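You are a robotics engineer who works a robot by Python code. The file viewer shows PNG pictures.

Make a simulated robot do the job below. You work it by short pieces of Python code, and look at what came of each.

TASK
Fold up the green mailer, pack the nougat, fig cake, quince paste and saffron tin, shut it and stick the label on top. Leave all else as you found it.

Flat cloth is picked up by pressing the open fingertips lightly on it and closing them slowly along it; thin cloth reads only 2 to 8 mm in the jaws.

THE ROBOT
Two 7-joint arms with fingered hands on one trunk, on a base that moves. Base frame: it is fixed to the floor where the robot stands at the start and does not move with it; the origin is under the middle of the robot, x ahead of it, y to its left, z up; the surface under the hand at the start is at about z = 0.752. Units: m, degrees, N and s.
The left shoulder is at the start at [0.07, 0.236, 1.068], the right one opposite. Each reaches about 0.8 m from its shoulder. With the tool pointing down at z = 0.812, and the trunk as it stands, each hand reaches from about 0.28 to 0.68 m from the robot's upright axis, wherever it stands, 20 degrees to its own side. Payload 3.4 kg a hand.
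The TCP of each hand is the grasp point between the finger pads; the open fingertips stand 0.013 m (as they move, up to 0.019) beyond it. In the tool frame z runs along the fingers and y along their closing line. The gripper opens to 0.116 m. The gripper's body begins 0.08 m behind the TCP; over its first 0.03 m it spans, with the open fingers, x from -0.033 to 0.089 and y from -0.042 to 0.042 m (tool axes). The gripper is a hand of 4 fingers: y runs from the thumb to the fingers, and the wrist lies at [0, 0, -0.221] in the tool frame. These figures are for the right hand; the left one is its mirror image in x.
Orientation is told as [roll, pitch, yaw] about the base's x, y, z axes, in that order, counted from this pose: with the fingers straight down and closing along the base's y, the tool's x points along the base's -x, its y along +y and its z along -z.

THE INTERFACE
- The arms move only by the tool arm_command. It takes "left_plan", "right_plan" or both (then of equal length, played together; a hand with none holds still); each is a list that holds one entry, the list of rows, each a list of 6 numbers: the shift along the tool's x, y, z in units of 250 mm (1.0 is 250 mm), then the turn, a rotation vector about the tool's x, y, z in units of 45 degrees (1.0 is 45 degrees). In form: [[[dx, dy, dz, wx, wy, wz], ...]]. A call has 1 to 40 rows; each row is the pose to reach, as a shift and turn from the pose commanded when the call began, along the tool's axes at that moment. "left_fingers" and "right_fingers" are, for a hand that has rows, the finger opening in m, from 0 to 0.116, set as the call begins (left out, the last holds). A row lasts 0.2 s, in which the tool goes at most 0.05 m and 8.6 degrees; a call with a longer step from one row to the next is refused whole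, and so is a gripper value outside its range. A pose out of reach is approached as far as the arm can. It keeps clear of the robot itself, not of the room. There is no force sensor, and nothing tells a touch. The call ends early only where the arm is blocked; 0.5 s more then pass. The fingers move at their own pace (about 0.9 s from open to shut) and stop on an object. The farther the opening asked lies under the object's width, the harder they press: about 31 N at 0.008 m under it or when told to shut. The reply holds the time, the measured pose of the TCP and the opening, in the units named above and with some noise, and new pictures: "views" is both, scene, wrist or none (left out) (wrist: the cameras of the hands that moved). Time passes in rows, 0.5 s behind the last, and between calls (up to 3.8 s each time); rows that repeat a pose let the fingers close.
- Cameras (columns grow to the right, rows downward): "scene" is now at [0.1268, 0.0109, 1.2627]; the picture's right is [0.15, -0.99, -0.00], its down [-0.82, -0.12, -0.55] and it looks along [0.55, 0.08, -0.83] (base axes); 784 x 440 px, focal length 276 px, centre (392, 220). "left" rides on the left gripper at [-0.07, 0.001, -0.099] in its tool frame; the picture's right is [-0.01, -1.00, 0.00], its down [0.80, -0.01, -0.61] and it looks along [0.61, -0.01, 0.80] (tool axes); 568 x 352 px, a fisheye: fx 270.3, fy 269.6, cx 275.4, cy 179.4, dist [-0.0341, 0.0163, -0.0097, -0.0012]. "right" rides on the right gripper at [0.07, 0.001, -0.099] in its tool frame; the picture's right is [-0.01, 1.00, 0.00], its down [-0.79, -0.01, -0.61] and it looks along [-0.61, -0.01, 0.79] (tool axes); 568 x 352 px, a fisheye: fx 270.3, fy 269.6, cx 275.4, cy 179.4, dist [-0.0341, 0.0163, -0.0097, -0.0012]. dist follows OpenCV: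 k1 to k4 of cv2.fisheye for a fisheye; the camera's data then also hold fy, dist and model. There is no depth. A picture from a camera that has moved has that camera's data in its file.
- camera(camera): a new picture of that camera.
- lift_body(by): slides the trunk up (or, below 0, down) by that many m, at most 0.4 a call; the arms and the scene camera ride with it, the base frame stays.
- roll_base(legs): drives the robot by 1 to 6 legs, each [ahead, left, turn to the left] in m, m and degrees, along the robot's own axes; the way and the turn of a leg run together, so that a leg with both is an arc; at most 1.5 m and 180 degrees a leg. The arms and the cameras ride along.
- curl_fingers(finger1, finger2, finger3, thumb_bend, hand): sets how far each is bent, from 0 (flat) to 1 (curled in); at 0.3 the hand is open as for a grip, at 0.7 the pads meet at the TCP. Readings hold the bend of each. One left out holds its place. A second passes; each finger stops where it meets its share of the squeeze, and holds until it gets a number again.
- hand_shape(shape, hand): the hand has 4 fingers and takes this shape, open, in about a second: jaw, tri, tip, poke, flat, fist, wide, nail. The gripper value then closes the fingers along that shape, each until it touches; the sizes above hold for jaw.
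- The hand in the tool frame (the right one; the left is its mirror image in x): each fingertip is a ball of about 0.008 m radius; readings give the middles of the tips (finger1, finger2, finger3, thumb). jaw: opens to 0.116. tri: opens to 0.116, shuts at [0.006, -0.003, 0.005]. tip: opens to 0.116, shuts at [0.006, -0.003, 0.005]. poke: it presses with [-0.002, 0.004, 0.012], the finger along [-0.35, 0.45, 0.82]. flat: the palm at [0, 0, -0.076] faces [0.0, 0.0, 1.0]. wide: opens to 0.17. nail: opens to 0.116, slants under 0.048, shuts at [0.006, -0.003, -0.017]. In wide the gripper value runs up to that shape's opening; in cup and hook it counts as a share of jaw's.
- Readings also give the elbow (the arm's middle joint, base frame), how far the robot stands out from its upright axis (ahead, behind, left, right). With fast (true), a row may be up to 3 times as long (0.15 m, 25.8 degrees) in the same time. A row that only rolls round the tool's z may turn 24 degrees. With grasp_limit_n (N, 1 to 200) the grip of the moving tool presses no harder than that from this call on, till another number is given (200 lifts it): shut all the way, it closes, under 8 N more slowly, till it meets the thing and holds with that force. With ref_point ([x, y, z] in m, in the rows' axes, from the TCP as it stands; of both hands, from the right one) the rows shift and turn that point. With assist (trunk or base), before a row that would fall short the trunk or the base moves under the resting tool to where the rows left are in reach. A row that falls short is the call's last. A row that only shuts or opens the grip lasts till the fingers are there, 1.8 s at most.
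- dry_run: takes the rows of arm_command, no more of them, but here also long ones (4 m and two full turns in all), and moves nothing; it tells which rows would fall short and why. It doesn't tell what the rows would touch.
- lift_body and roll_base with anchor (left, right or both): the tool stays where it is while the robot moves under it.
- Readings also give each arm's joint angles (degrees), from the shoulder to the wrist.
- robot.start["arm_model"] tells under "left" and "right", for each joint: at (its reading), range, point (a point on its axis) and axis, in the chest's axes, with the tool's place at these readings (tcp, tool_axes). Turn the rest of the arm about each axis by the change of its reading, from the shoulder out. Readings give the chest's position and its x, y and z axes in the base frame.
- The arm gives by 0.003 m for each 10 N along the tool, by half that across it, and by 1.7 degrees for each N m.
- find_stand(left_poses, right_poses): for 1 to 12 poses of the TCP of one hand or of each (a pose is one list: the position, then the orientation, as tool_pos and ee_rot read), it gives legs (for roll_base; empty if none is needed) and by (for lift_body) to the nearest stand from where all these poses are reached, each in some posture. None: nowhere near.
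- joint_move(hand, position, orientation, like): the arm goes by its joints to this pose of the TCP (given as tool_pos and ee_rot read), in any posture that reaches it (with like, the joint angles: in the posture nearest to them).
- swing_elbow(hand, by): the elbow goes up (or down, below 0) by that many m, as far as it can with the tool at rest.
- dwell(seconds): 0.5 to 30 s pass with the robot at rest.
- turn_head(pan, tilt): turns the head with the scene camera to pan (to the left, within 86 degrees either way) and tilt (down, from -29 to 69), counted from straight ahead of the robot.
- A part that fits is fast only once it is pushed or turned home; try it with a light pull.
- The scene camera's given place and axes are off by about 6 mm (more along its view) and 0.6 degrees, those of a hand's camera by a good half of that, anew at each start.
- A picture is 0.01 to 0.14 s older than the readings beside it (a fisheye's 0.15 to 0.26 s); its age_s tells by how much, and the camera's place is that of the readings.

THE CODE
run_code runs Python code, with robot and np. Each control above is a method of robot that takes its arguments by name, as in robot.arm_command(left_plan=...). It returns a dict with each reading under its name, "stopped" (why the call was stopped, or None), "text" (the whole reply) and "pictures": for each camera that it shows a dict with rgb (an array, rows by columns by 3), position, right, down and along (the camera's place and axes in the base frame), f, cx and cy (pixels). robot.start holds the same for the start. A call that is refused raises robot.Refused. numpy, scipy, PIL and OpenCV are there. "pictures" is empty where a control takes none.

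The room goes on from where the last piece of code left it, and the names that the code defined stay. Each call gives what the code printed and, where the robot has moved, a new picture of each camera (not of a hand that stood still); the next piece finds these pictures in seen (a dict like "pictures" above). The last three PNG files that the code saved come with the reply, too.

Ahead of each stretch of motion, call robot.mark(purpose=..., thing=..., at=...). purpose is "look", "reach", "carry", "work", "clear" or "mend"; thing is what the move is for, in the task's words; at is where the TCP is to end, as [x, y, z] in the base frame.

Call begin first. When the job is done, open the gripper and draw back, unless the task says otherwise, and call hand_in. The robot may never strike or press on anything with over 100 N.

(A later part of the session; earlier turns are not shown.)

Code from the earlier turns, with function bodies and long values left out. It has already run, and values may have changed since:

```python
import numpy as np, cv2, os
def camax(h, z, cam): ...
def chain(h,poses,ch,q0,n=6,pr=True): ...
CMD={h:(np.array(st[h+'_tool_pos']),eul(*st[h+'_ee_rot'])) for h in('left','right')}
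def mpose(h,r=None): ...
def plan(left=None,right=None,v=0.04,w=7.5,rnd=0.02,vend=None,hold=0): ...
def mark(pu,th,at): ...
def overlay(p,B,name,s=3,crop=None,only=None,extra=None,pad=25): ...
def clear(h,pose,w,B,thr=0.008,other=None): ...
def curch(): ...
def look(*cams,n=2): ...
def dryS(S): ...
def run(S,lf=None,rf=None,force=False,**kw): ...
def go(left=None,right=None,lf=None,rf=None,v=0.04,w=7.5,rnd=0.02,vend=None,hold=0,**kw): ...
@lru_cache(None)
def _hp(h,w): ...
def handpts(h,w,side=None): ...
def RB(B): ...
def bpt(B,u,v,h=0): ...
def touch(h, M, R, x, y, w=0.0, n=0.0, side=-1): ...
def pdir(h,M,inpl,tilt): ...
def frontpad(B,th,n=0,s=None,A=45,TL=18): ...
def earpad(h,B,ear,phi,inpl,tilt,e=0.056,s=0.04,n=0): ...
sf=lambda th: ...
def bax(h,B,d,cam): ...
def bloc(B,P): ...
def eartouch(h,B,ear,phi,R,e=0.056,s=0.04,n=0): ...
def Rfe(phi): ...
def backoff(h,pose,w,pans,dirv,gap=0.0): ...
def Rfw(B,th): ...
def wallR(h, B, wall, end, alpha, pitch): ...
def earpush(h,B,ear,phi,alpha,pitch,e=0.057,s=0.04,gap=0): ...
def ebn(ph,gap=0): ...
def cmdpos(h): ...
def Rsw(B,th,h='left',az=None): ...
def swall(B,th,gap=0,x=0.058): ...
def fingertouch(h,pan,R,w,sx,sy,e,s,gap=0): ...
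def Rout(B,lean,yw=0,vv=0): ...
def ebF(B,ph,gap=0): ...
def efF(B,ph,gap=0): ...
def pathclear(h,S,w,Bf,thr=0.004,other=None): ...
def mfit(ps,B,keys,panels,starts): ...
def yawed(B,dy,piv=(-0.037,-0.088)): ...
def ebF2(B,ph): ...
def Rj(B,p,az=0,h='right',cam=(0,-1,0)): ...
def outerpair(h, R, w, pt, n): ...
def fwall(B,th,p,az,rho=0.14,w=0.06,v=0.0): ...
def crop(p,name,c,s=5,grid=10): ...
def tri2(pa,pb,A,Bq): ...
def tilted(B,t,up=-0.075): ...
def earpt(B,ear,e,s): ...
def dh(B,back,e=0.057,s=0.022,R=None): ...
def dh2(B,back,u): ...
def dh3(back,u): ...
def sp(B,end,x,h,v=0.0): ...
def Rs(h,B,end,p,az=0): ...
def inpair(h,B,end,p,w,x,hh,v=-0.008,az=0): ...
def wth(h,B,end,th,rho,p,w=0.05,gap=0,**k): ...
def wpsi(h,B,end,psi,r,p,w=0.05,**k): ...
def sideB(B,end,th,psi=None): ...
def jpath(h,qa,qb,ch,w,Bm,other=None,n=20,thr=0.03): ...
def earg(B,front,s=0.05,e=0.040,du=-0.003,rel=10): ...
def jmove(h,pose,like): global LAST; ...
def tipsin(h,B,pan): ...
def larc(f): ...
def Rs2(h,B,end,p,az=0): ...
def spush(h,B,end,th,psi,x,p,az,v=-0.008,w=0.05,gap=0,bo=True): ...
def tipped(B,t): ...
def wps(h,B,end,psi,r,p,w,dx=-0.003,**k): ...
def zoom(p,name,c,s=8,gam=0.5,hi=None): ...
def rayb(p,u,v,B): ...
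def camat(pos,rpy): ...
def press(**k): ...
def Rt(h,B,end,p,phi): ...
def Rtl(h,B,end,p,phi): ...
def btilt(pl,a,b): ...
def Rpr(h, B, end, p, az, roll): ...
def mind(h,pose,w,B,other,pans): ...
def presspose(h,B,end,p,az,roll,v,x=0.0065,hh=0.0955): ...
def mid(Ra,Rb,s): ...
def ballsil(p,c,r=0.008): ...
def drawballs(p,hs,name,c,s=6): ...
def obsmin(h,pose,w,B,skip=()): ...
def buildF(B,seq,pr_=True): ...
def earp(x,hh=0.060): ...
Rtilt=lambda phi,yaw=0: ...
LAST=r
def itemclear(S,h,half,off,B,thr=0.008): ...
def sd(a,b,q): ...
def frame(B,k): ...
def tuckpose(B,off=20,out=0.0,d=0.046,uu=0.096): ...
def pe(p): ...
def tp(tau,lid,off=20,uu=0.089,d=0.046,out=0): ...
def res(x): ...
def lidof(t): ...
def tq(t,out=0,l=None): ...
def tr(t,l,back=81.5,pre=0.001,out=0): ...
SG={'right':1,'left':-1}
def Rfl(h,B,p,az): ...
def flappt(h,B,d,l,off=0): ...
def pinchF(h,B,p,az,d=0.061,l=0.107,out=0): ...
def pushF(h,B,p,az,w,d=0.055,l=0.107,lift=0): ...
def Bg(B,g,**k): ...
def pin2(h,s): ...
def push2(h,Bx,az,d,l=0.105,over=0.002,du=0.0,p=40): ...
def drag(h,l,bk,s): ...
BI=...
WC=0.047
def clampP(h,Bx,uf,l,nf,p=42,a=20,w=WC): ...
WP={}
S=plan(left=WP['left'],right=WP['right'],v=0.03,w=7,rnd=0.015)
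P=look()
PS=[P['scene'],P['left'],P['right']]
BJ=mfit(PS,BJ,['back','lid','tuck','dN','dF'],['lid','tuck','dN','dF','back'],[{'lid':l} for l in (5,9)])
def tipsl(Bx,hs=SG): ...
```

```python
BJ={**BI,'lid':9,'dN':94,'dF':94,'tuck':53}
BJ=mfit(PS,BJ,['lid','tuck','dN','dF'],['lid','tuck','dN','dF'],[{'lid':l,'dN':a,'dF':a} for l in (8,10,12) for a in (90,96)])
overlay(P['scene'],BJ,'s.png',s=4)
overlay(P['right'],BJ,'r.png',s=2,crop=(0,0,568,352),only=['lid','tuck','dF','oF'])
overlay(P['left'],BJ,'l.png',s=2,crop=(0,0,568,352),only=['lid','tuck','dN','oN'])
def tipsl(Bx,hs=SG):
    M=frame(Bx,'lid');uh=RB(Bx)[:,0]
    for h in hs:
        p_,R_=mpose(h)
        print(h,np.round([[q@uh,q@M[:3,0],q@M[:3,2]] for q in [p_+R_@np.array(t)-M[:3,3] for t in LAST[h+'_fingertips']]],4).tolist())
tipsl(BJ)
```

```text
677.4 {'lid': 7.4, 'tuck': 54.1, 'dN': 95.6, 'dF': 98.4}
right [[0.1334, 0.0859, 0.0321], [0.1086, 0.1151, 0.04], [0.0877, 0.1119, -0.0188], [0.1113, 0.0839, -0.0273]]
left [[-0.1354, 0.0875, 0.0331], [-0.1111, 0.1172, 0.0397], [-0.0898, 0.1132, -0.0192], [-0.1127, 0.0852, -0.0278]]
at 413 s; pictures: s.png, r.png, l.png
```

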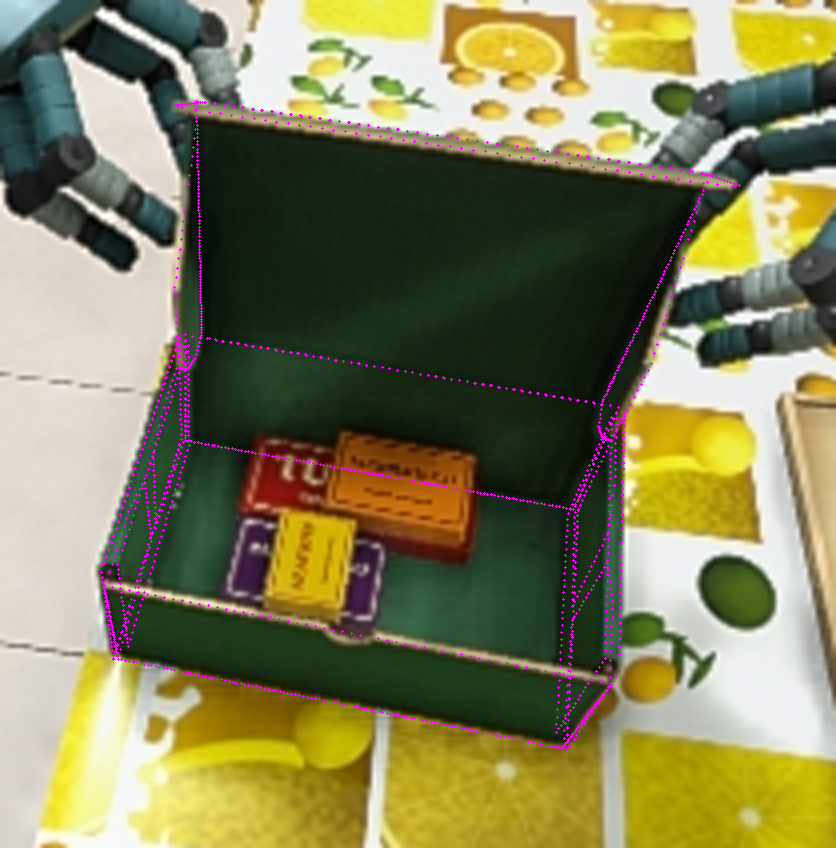

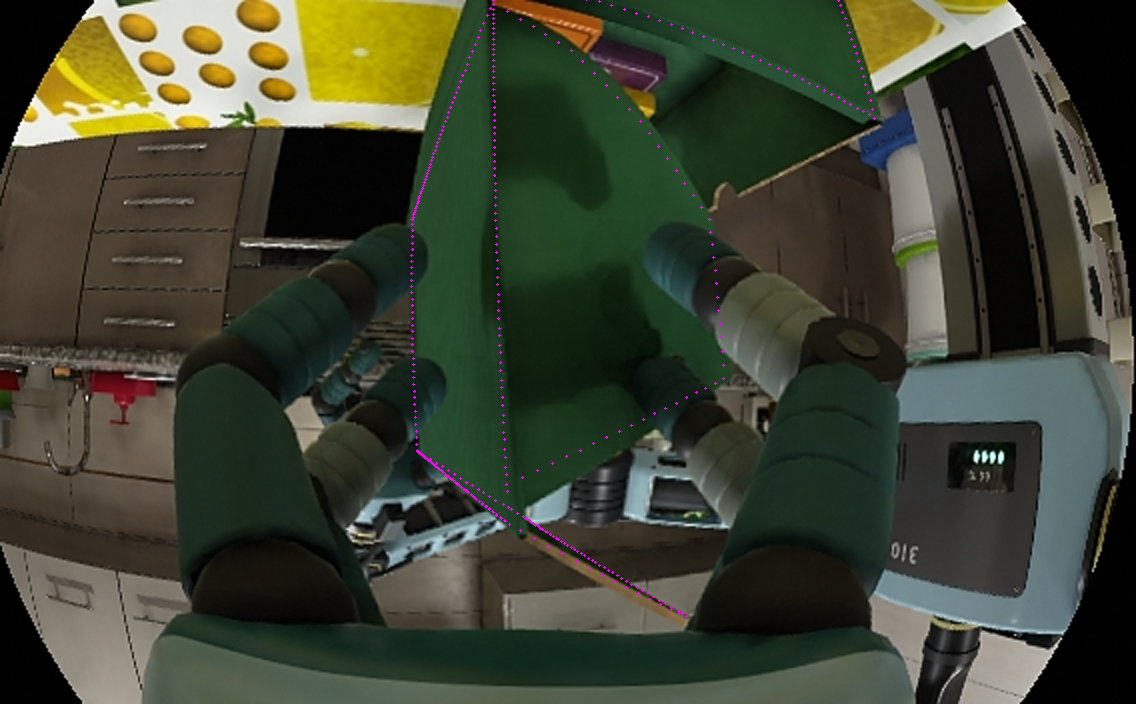

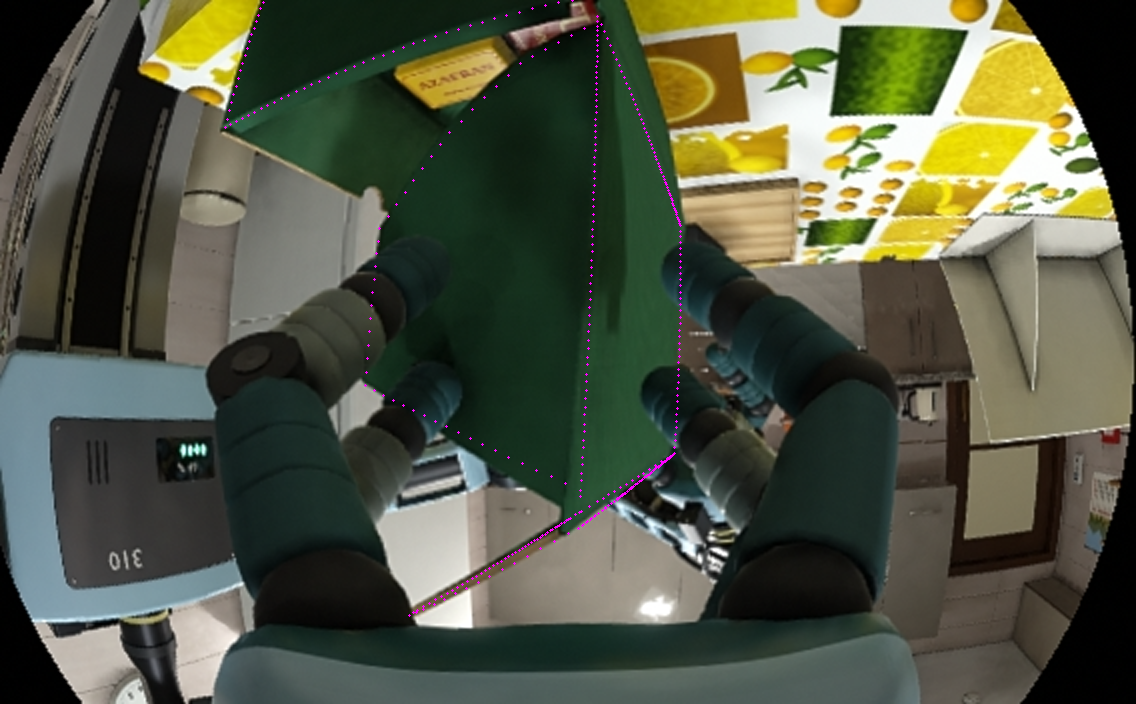

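```python
def cl(h,l,uf=0.1085):
    Bx=Bg(BJ,98,lid=l,back=86.5+0.5*(l-7)/52)
    return clampP(h,Bx,uf,0.1145-0.011*(l-7)/52,0.0485),Bx
W4={h:[cl(h,l)[0] for l in np.linspace(9,36,6)] for h in SG}
mark('work','green mailer (lid)',list(cl('right',59)[0][0]))
go(left=W4['left'],right=W4['right'],v=0.011,w=5,rnd=0.004)
P=look();PS=[P['scene'],P['left'],P['right']]
BK=cl('right',36)[1]
BK=mfit([P['scene']],BK,['x','y','yaw'],['front'],[{},{'x':BK['x']-0.005}])
overlay(P['scene'],BK,'s.png',s=4)
overlay(P['right'],BK,'r.png',s=2,crop=(0,0,568,352),only=['lid','tuck','dF','oF'])
overlay(P['left'],BK,'l.png',s=2,crop=(0,0,568,352),only=['lid','tuck','dN','oN'])
```

```text
left at [0.3791 0.3329 0.9113] [-36.0, 30.1, 43.2] err mm [-1.  -1.4  0.1] deg 0.0 w 0.0477 q [68.0, 55.0, -63.9, 106.4, -73.4, 63.2, 6.4]
right at [0.368  0.1089 0.9105] [-36.2, -30.1, 130.0] err mm [ 1.3  0.5 -0.7] deg 0.2 w 0.0478 q [46.1, 60.8, -39.5, 114.5, -80.5, 67.9, 11.6]
147.5 {'x': 0.3564, 'y': 0.2234, 'yaw': -93.4}
at 415 s; pictures: scene, right, left, s.png, r.png, l.png
```

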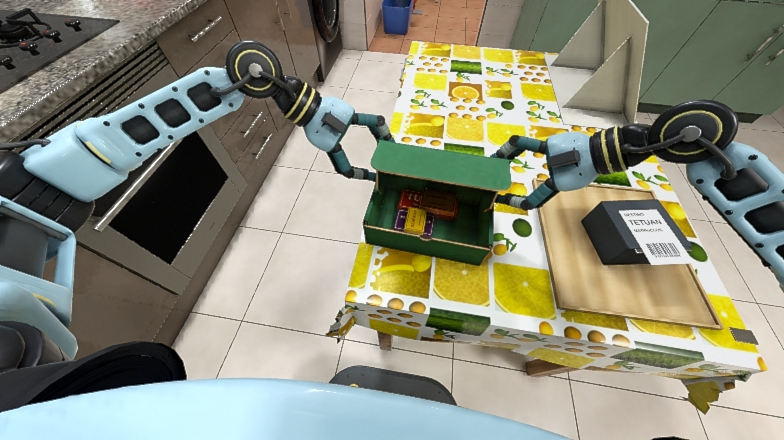

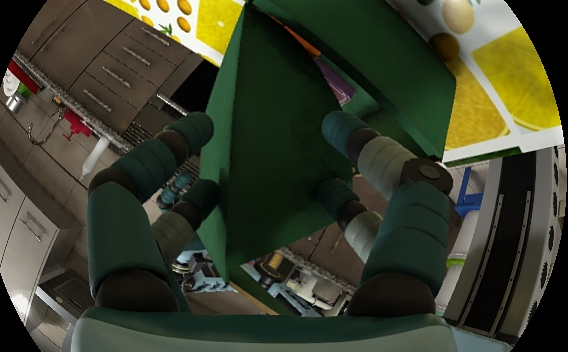

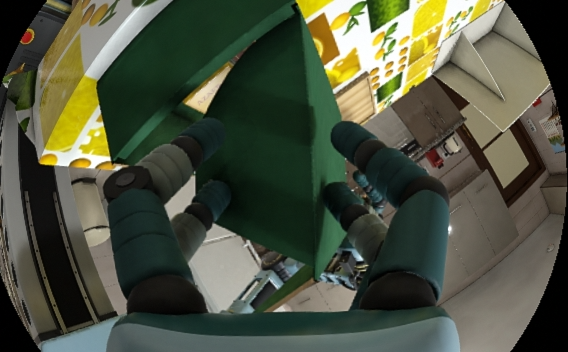

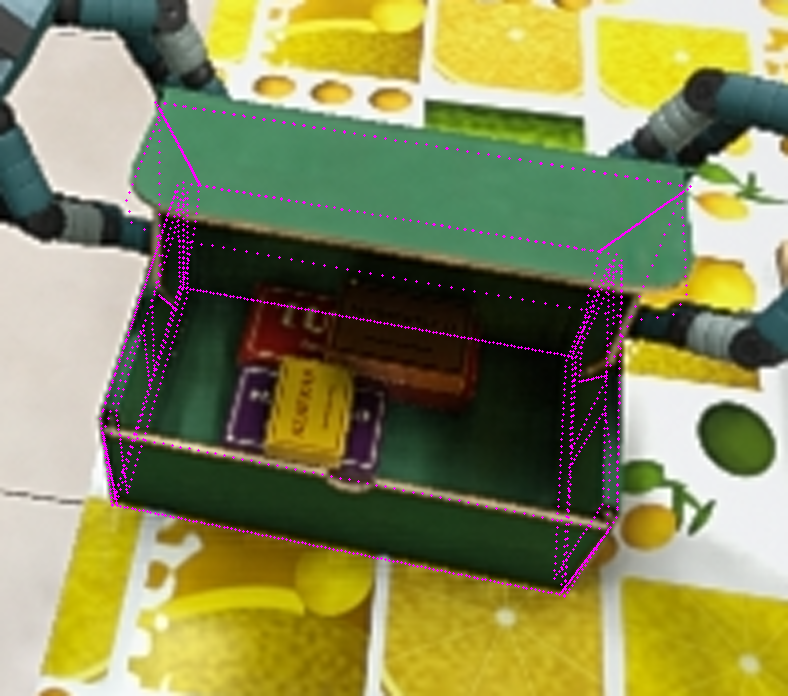

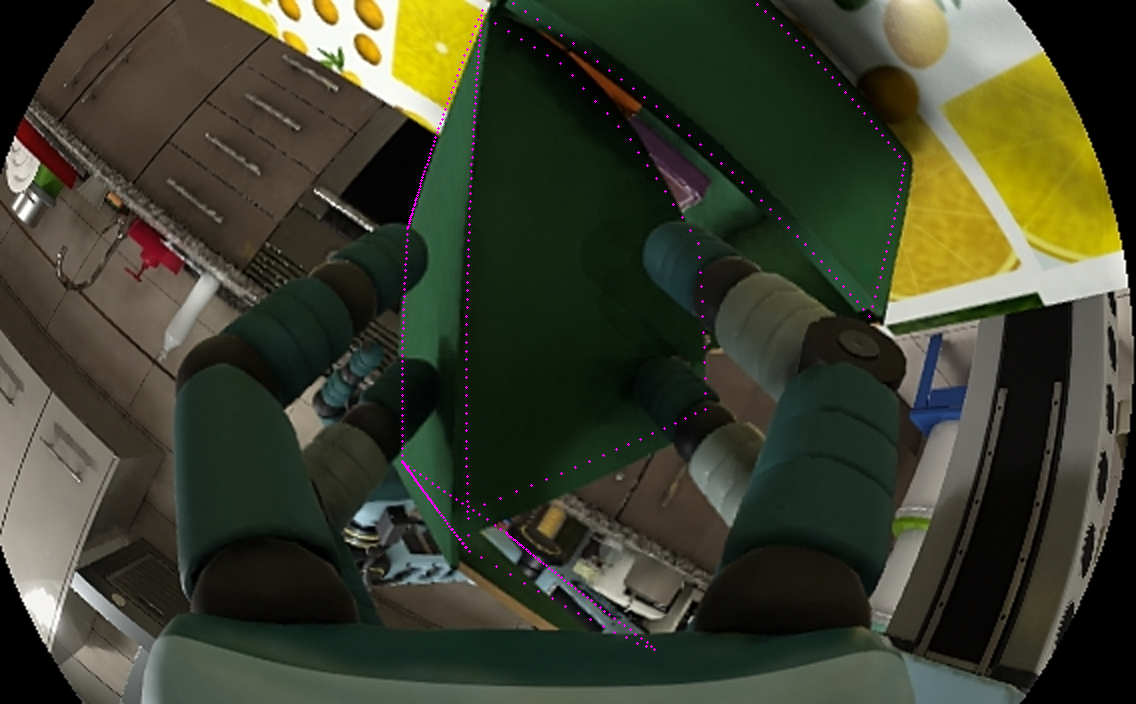

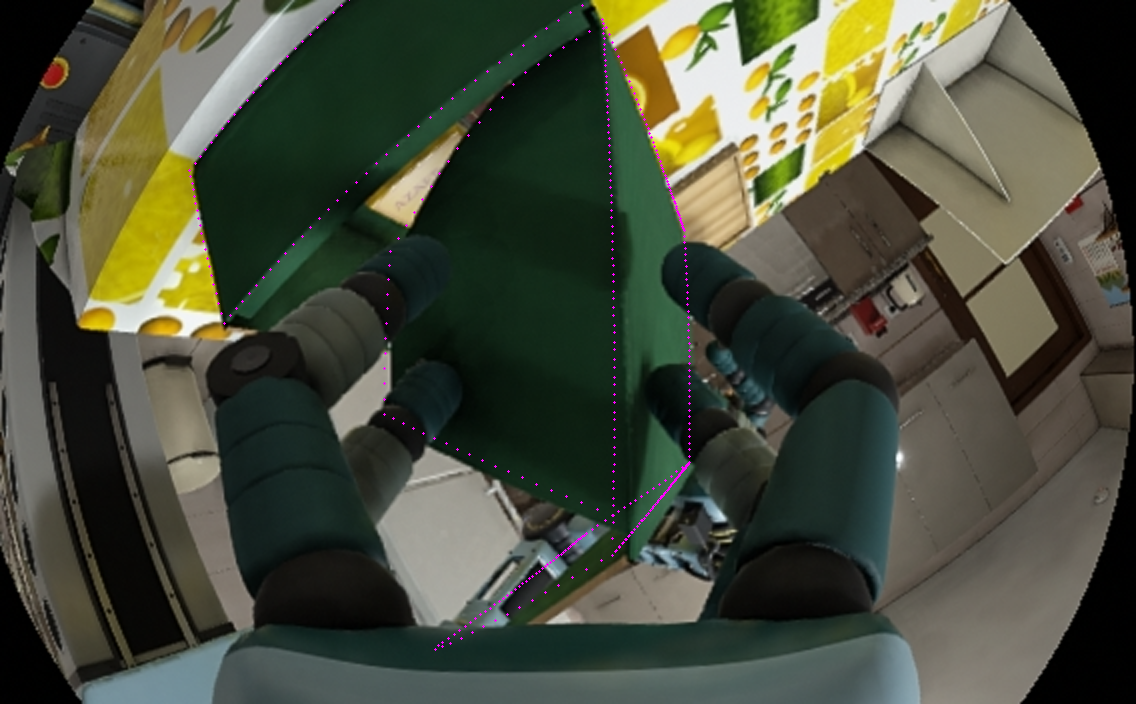

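```python
def cl(h,l,uf=0.1085):
    Bx=Bg(BJ,98,lid=l,back=86.5+0.5*(l-7)/52)
    return clampP(h,Bx,uf,0.1145-0.0085*(l-7)/52,0.0485),Bx
W5={h:[cl(h,l,0.1085+0.002*(l-36)/24)[0] for l in np.linspace(40,60,5)] for h in SG}
for h in SG: print(clear(h,W5[h][-1],WC,cl(h,60)[1],0.01))
go(left=W5['left'],right=W5['right'],v=0.011,w=5,rnd=0.004)
P=look();PS=[P['scene'],P['left'],P['right']]
BK={**cl('right',57)[1],'back':88,'tuck':51}
BK=mfit(PS,BK,['back','lid','tuck'],['lid','tuck','dN','dF'],[{},{'lid':54,'back':89}])
overlay(P['scene'],BK,'s.png',s=4)
overlay(P['right'],BK,'r.png',s=2,crop=(0,0,568,352),only=['lid','tuck','dF','oF'])
overlay(P['left'],BK,'l.png',s=2,crop=(0,0,568,352),only=['lid','tuck','dN','oN'])
tipsl(BK)
```

```text
['lid:tip 1', 'dF:tip 1', 'oF:tip 8', 'rF:tip 5', 'iF:tip 6']
['lid:tip 1', 'dN:tip 1', 'oN:tip 8', 'rN:tip 5', 'iN:tip 6']
left at [0.3558 0.3374 0.8781] [-53.7, 12.2, 36.6] err mm [-1.2 -0.3  1.1] deg 0.1 w 0.0471 q [55.9, 68.5, -65.8, 125.5, -92.9, 36.5, 0.9]
right at [0.3433 0.1091 0.8765] [-54.0, -12.5, 136.5] err mm [-0.   1.4 -0.5] deg 0.3 w 0.0471 q [27.5, 77.2, -38.7, 132.4, -97.7, 35.3, 5.6]
716.2 {'back': 89.7, 'lid': 54.7, 'tuck': 52.6}
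right [[0.1336, 0.0721, 0.0418], [0.1089, 0.1006, 0.0509], [0.0878, 0.1024, -0.0076], [0.112, 0.0756, -0.0177]]
left [[-0.1349, 0.0743, 0.0425], [-0.1103, 0.1016, 0.0511], [-0.0892, 0.1052, -0.0077], [-0.1122, 0.078, -0.0183]]
at 418 s; pictures: scene, right, left, s.png, r.png, l.png
```

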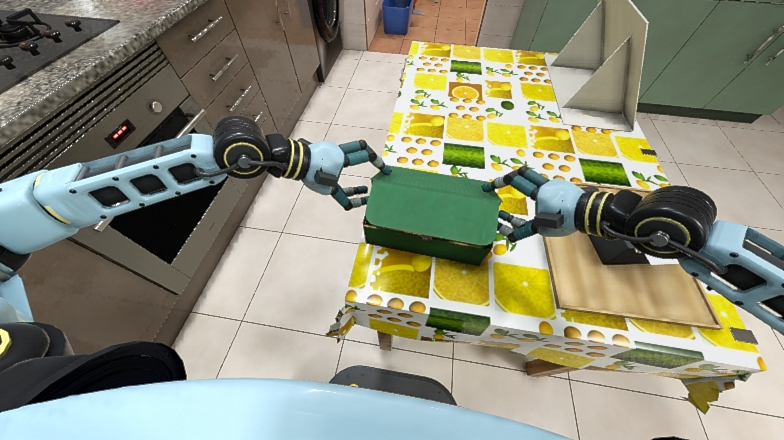

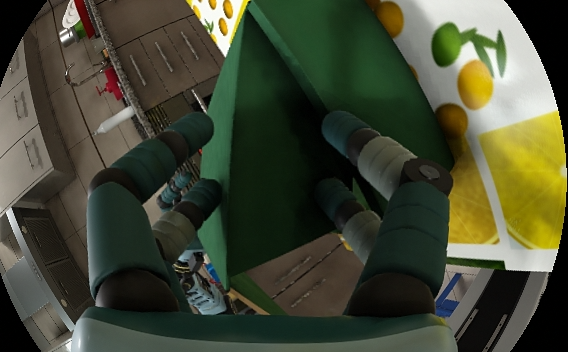

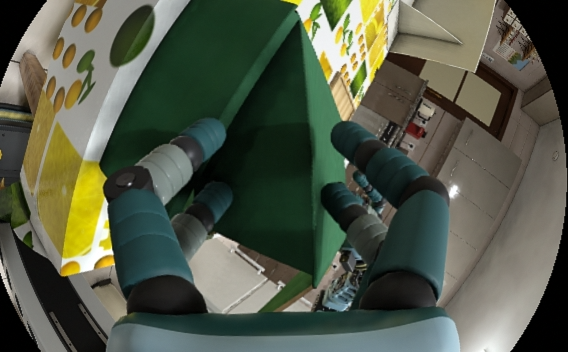

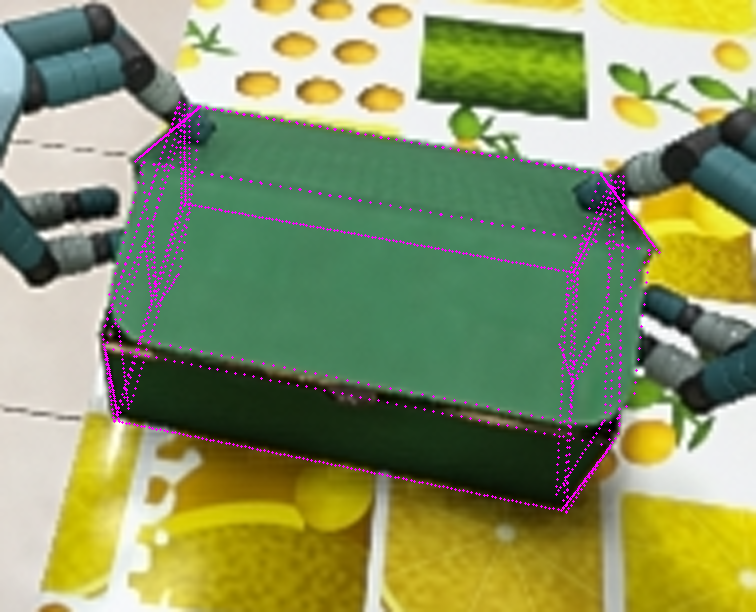

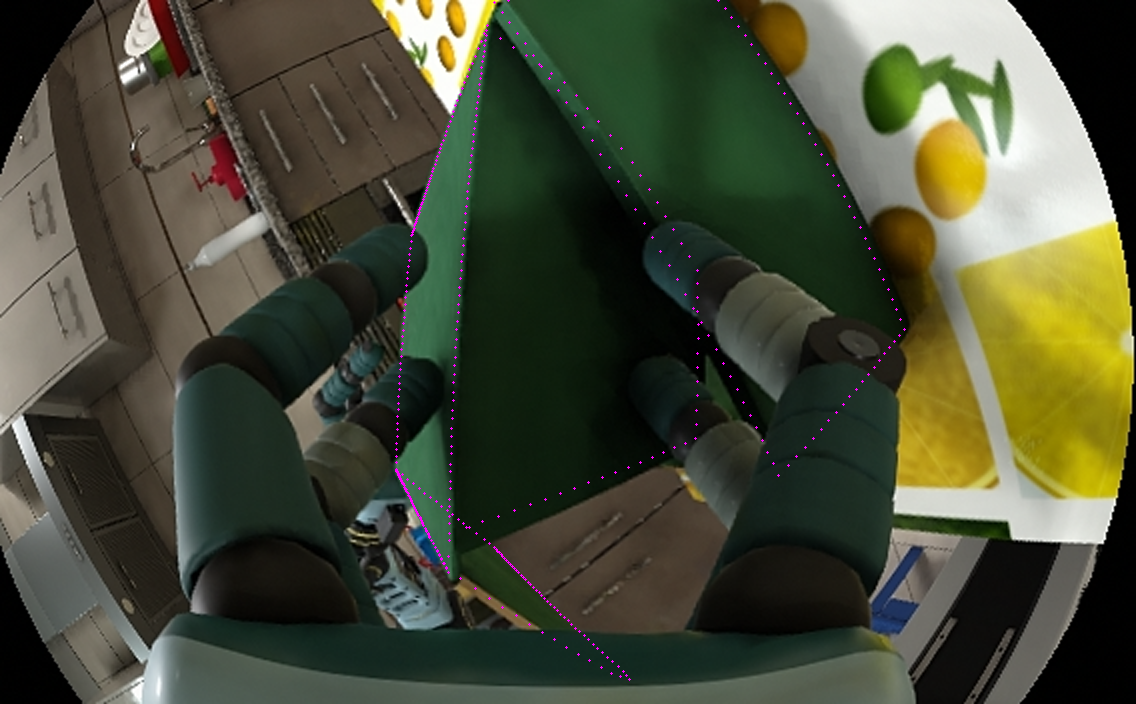

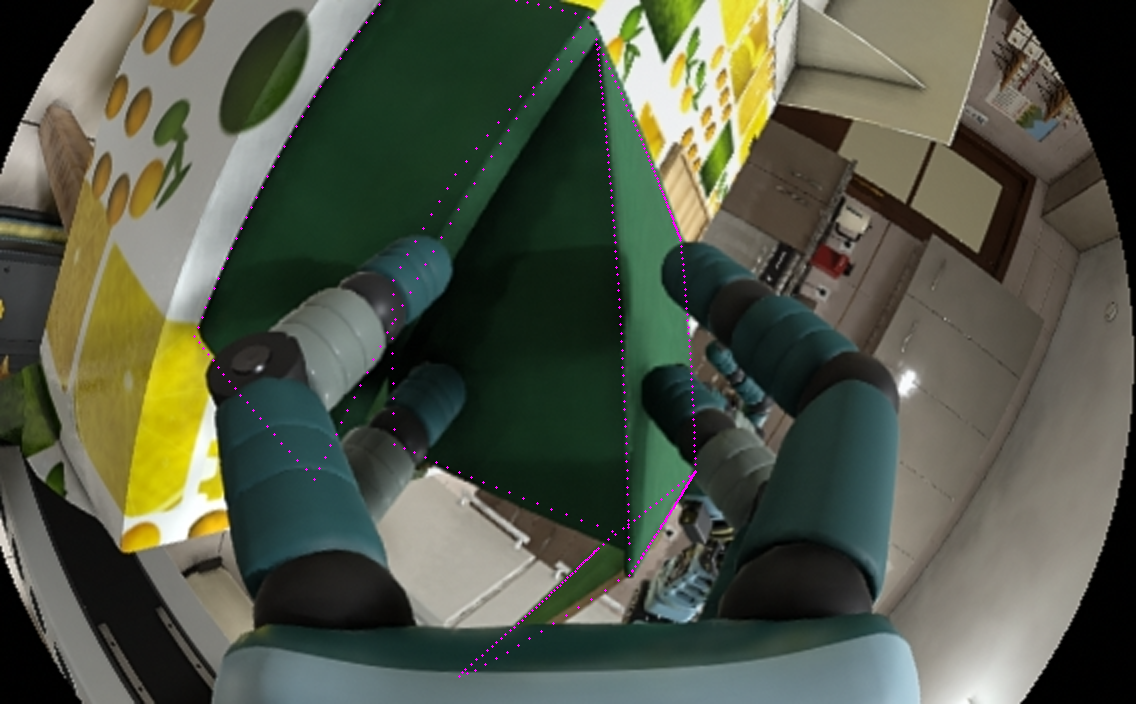

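```python
from scipy.optimize import brentq
WA=0.05
def astride(Bx,d=0.04,u=0.015,w=WA,gl=0.0078,gt=0.0085,pr=False):
    Ml=frame(Bx,'lid');Mt=frame(Bx,'tuck');C=Mt[:3,3];uh=RB(Bx)[:,0]
    F=C+d*Mt[:3,0]-gt*Mt[:3,2]
    f=lambda a:C-a*Ml[:3,0]-gl*Ml[:3,2]
    a=brentq(lambda a:np.linalg.norm(F-f(a))-(w+0.016),0.008,0.1);Rr=f(a)
    y=(F-Rr)/np.linalg.norm(F-Rr);z=np.cross(uh,y);z*=np.sign(z@Ml[:3,2])
    R=camax('right',z,uh)
    if pr: print('a %.3f'%a,'F',np.round(bloc(Bx,F),4),'Rr',np.round(bloc(Bx,Rr),4),'tucktip',np.round(bloc(Bx,C+0.075*Mt[:3,0]),4))
    return ((F+Rr)/2+uh*u-0.005*R[:,2],R)
BK=Bg(BK,90)
st=[(54.7,49),(55,70),(55.5,90),(56.5,104),(60,107),(64,105),(68,101),(72,97)]
AS=[]
for l,t in st:
    Bx={**BK,'lid':l,'tuck':t};ps=astride(Bx,pr=True);AS.append(ps);print(l,t,np.round(ps[0],3),clear('right',ps,WA,Bx,0.01))
c0=CMD['right']
w1=(c0[0]-0.04*c0[1][:,2],c0[1])
w2=(bpt(BK,0.135,-0.045,0.2),mid(c0[1],AS[0][1],0.55))
w3=(AS[0][0]+RB(BK)[:,0]*0.02+[0,0,0.028],AS[0][1])
l0=CMD['left'];l1=(l0[0]-RB(BK)[:,0]*0.005,l0[1])
S=plan(right=[w1,w2,w3,AS[0]],v=0.035,w=7,rnd=0.015,vend=(0.012,0.006))
for i,p in enumerate(S['right']):
    c=clear('right',p,WA,BK,0.009,other=('left',l1,WC))
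    if c: print(i,c)
print(dryS({'right':S['right']+AS[1:]}))
chain('right',[w1,w2,w3]+AS[::2],curch(),LAST['right_joint angles'])
```

```text
a 0.025 F [-0.     -0.085   0.1689] Rr [-0.     -0.0194  0.1617] tucktip [-0.     -0.1171  0.1525]
54.7 49 [0.304 0.21  0.924] ['lid:tip -2', 'tuck:tip -2']
a 0.029 F [-0.     -0.0823  0.1534] Rr [-0.     -0.0165  0.1589] tucktip [-0.     -0.1062  0.1265]
55 70 [0.306 0.21  0.915] ['lid:tip -2', 'tuck:tip -2']
a 0.037 F [-0.     -0.0751  0.1402] Rr [-0.     -0.0105  0.1534] tucktip [-0.     -0.0881  0.1066]
55.5 90 [0.312 0.21  0.905] ['lid:tip -2', 'tuck:tip -2']
a 0.046 F [-0.     -0.0683  0.1312] Rr [-0.     -0.0042  0.1468] tucktip [-0.     -0.0722  0.0954]
56.5 104 [0.318 0.21  0.897] ['lid:tip -2', 'tuck:tip -2']
a 0.048 F [-0.     -0.0691  0.1213] Rr [-0.     -0.006   0.1406] tucktip [-0.     -0.0689  0.0853]
60 107 [0.316 0.21  0.889] ['lid:tip -2', 'tuck:tip -2']
a 0.047 F [-0.     -0.0727  0.1116] Rr [-0.     -0.0112  0.1354] tucktip [-0.     -0.0713  0.0756]
64 105 [0.312 0.21  0.882] ['lid:tip -2', 'tuck:tip -2']
a 0.044 F [-0.     -0.077   0.1021] Rr [-0.     -0.0173  0.1302] tucktip [-0.     -0.0756  0.0661]
68 101 [0.306 0.21  0.874] ['lid:tip -2', 'tuck:tip -2']
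a 0.041 F [-0.     -0.0806  0.0923] Rr [-0.     -0.0229  0.1243] tucktip [-0.     -0.0792  0.0564]
72 97 [0.301 0.211 0.866] ['front:tip 2', 'lid:tip -2', 'tuck:tip -2']
0 ['lid:tip 2', 'dF:tip 4']
14 ['lid:tip 5']
15 ['lid:tip 1', 'tuck:tip 5']
16 ['lid:tip -2', 'tuck:tip 1']
(True, '24 rows: every row is in reach')
[0.325 0.081 0.9  ] [ 26.  90. -36. 136. -81.  30.  -4.] err 0.000 0.0 elbow [-0.01 -0.27  1.07]
[0.303 0.09  0.954] [ 78.  63. -59. 130. -88.  88.  51.] err 0.000 0.0 elbow [ 0.11 -0.22  1.06]
[0.303 0.19  0.952] [ 114.   27. -100.   99.  -62.   90.   74.] err 0.000 0.0 elbow [ 0.2  -0.09  1.17]
[0.304 0.21  0.924] [ 112.   23. -102.   98.  -64.   86.   75.] err 0.000 0.0 elbow [ 0.21 -0.07  1.16]
[0.312 0.21  0.905] [ 115.   25. -105.  112.  -82.   78.   89.] err 0.000 0.0 elbow [ 0.2  -0.08  1.17]
[0.316 0.21  0.889] [ 113.   25. -106.  116.  -91.   77.   94.] err 0.000 0.0 elbow [ 0.21 -0.08  1.16]
[0.306 0.21  0.874] [ 112.   24. -107.  124. -103.   78.  105.] err 0.000 0.0 elbow [ 0.21 -0.08  1.16]
at 418 s; pictures: scene
```

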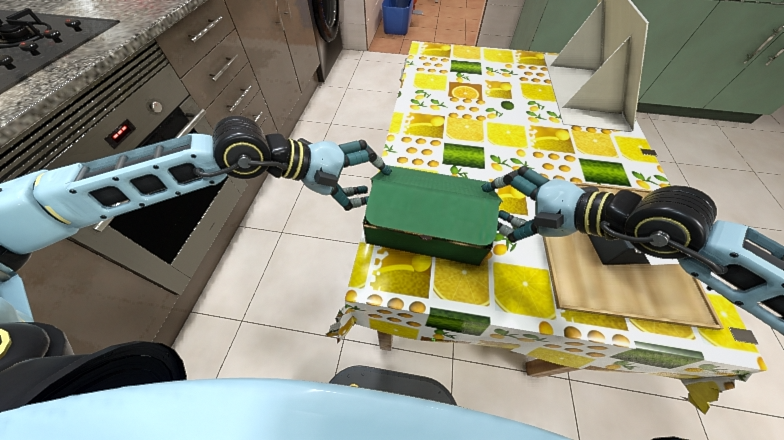

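```python
N=len(S['right'])
S['left']=[(l0[0]+min(1,(i+1)/2)*(l1[0]-l0[0]),l0[1]) for i in range(N)]
mark('reach','green mailer (tuck flap)',list(AS[0][0]))
run(S,rf=WA)
P=look();PS=[P['scene'],P['left'],P['right']]
BL=mfit([P['scene']],BK,['x','y','yaw'],['front'],[{}])
BL=mfit(PS,BL,['back','lid','tuck'],['lid','tuck','dN'],[{},{'lid':52}])
overlay(P['scene'],BL,'s.png',s=4)
overlay(P['right'],BL,'r.png',s=2,crop=(0,0,568,352),only=['lid','tuck','dF','oF','front'])
overlay(P['left'],BL,'l.png',s=2,crop=(0,0,568,352),only=['lid','tuck','dN','oN'])
tipsl(BL)
```

```text
right at [0.3034 0.2128 0.9239] [6.1, 0.0, 86.6] err mm [-0.5  2.4  0.2] deg 0.1 w 0.0498 q [95.0, 23.8, -82.5, 98.8, -78.0, 99.7, 80.5]
left at [0.3558 0.3437 0.8765] [-53.6, 12.4, 36.6] err mm [-1.5  1.  -0.5] deg 0.2 w 0.0473 q [58.7, 69.9, -68.6, 125.5, -90.8, 35.6, -0.3]
142.0 {'x': 0.3588, 'y': 0.2237, 'yaw': -93.2}
497.0 {'back': 91.7, 'lid': 53.7, 'tuck': 52.6}
right [[0.0325, 0.1828, 0.0211], [-0.0045, 0.1826, 0.0215], [-0.005, 0.1236, -0.0106], [0.0335, 0.1245, -0.0102]]
left [[-0.1397, 0.0739, 0.0422], [-0.1156, 0.1018, 0.0508], [-0.0949, 0.1041, -0.0087], [-0.1169, 0.0762, -0.0187]]
at 422 s; pictures: scene, right, left, s.png, r.png, l.png
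```

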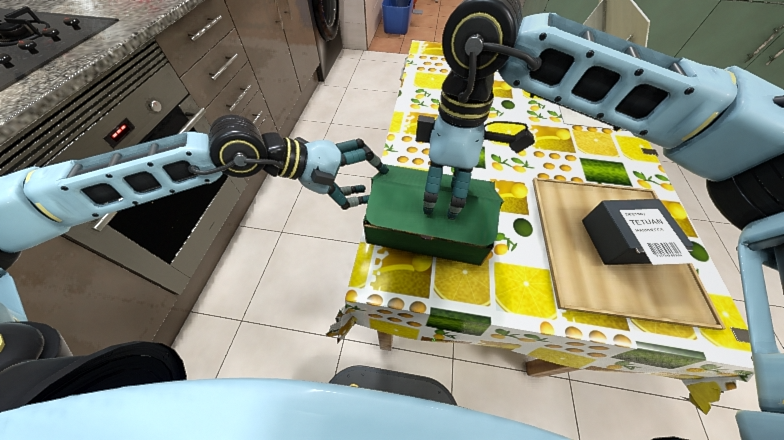

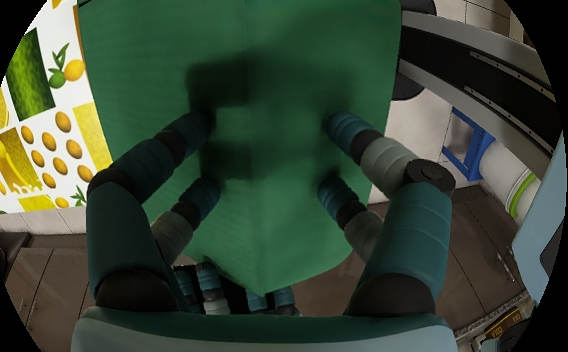

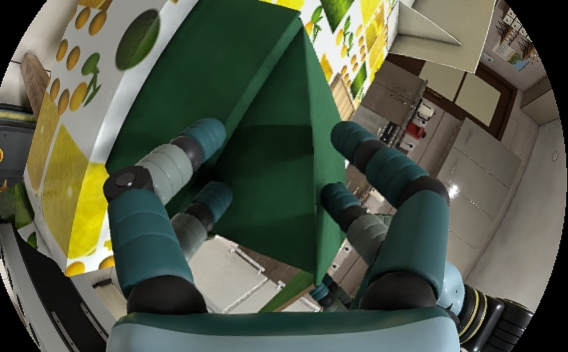

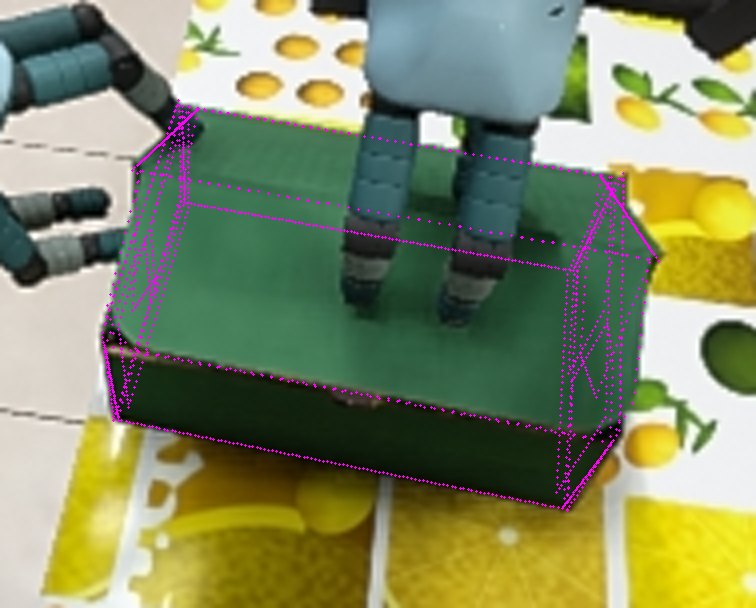

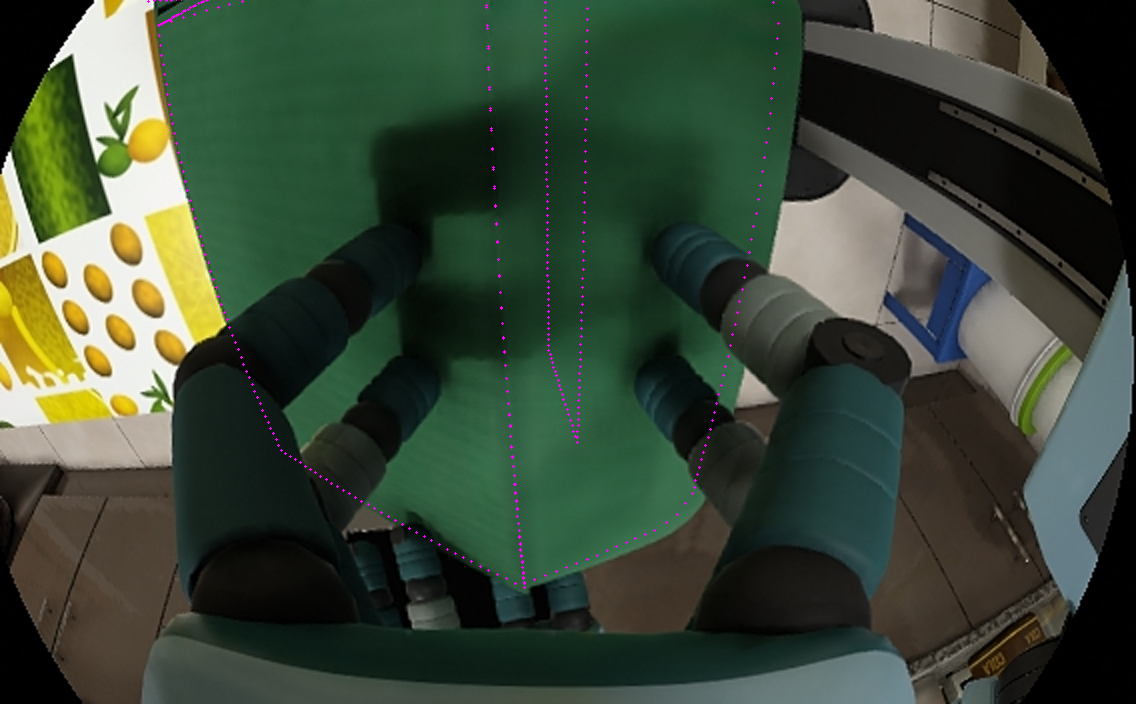

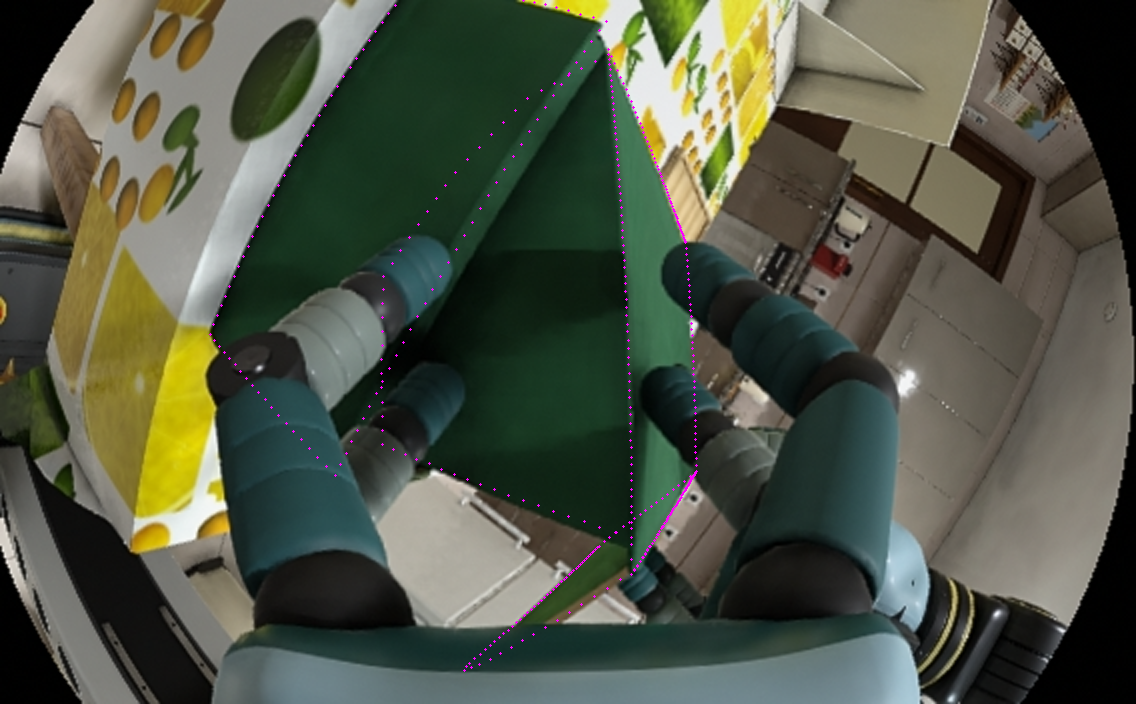

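```python
BL={**BK,'x':0.357,'y':0.223,'yaw':-93.3,'back':90,'lid':55,'tuck':52}
def stopP(Bx,gap=0.001,u=0.012,hh=0.058,p=45,t=8):
    p=np.radians(p);t=np.radians(t)
    z=np.array([np.cos(p)*np.cos(t),-np.sin(t),-np.sin(p)*np.cos(t)]);R=bax('left',Bx,z,[0,1,0])
    tip=bpt(Bx,u,0.0765+0.003+0.008+gap,hh)
    return (tip-R@np.array([0.019,0,0.005]),R)
sp_=stopP(BL);c0=CMD['left']
w1=(c0[0]-0.035*c0[1][:,2]+[0,0,0.003],c0[1])
w2=(bpt(BL,-0.145,0.085,0.135),mid(c0[1],sp_[1],0.6))
w3=(bpt(BL,-0.075,0.128,0.085),sp_[1])
w4=stopP(BL,gap=0.012,u=0.0)
S=plan(left=[w1,w2,w3,w4,sp_],v=0.035,w=7,rnd=0.015,vend=(0.008,0.005))
for i,p in enumerate(S['left']):
    c=clear('left',p,0.0 if i>2 else 0.03,BL,0.01,other=('right',CMD['right'],WA))
    if c: print(i,c)
print(dryS(S))
chain('left',[w1,w2,w3,sp_],curch(),LAST['left_joint angles'])
for ps in AS[::2]: print(clear('right',ps,WA,None,0.03,other=('left',sp_,0.0)))
```

```text
0 ['lid:tip -5', 'dN:tip -4']
12 ['back:tip 8']
13 ['back:tip 5', 'lid:mid 7']
14 ['back:tip 2', 'lid:mid 4']
(True, '15 rows: every row is in reach')
[0.344 0.368 0.9  ] [ 59.  77. -66. 128. -82.  37.  -6.] err 0.000 0.0 elbow [0.04 0.74 1.03]
[0.45  0.363 0.888] [ 69.  44. -64.  78. -64.  71. -53.] err 0.000 0.0 elbow [0.16 0.65 1.  ]
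[0.489 0.291 0.838] [ 77.  10. -71.  29. -65.  87. -83.] err 0.000 0.0 elbow [0.23 0.5  1.02]
[0.464 0.206 0.813] [ 74.   6. -74.  38. -66.  76. -74.] err 0.000 0.0 elbow [0.23 0.49 1.  ]
[]
[]
[]
[]
at 422 s; pictures: scene
```

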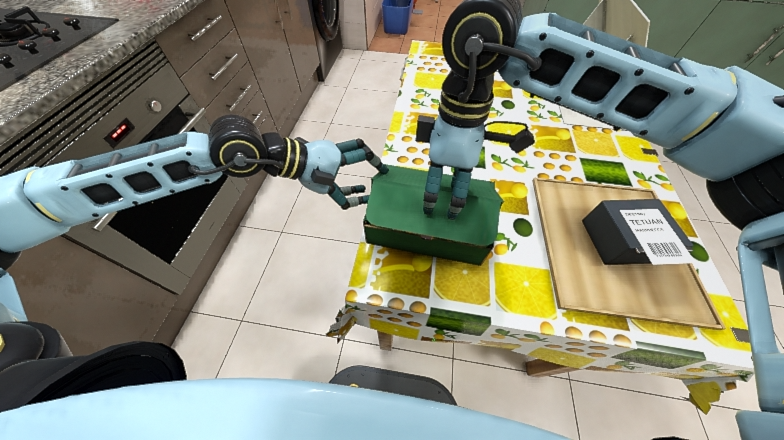

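```python
sp_=stopP(BL,hh=0.047);w4=stopP(BL,gap=0.012,u=0.0,hh=0.052)
w3=(bpt(BL,-0.08,0.125,0.085),sp_[1])
S=plan(left=[w1,w2,w3,w4,sp_],v=0.035,w=7,rnd=0.015,vend=(0.008,0.005))
for i,p in enumerate(S['left']):
    c=clear('left',p,WC,BL,0.01,other=('right',CMD['right'],WA))
    if c: print(i,c)
mark('reach','green mailer (back wall)',list(sp_[0]))
run(S)
P=look();PS=[P['scene'],P['left'],P['right']]
overlay(P['scene'],BL,'s.png',s=4)
overlay(P['right'],BL,'r.png',s=2,crop=(0,0,568,352),only=['lid','tuck','dF','oF','front'])
overlay(P['left'],BL,'l.png',s=2,crop=(0,0,568,352),only=['lid','back','tuck'])
```

```text
0 ['lid:tip 3', 'dN:tip 5']
6 ['back:tip 8', 'ebN:tip 9', 'oN:tip 5', 'rN:tip 7']
7 ['back:tip 10']
12 ['back:tip 8', 'lid:mid 10']
13 ['back:tip 5', 'lid:mid 7']
14 ['back:tip 2', 'lid:mid 4']
left at [0.4655 0.2065 0.8017] [-45.2, 5.8, -9.1] err mm [ 1.3  0.1 -0.4] deg 0.2 w 0.0473 q [71.7, 5.9, -70.0, 37.7, -70.1, 77.1, -74.7]
at 427 s; pictures: scene, left, s.png, r.png, l.png
```

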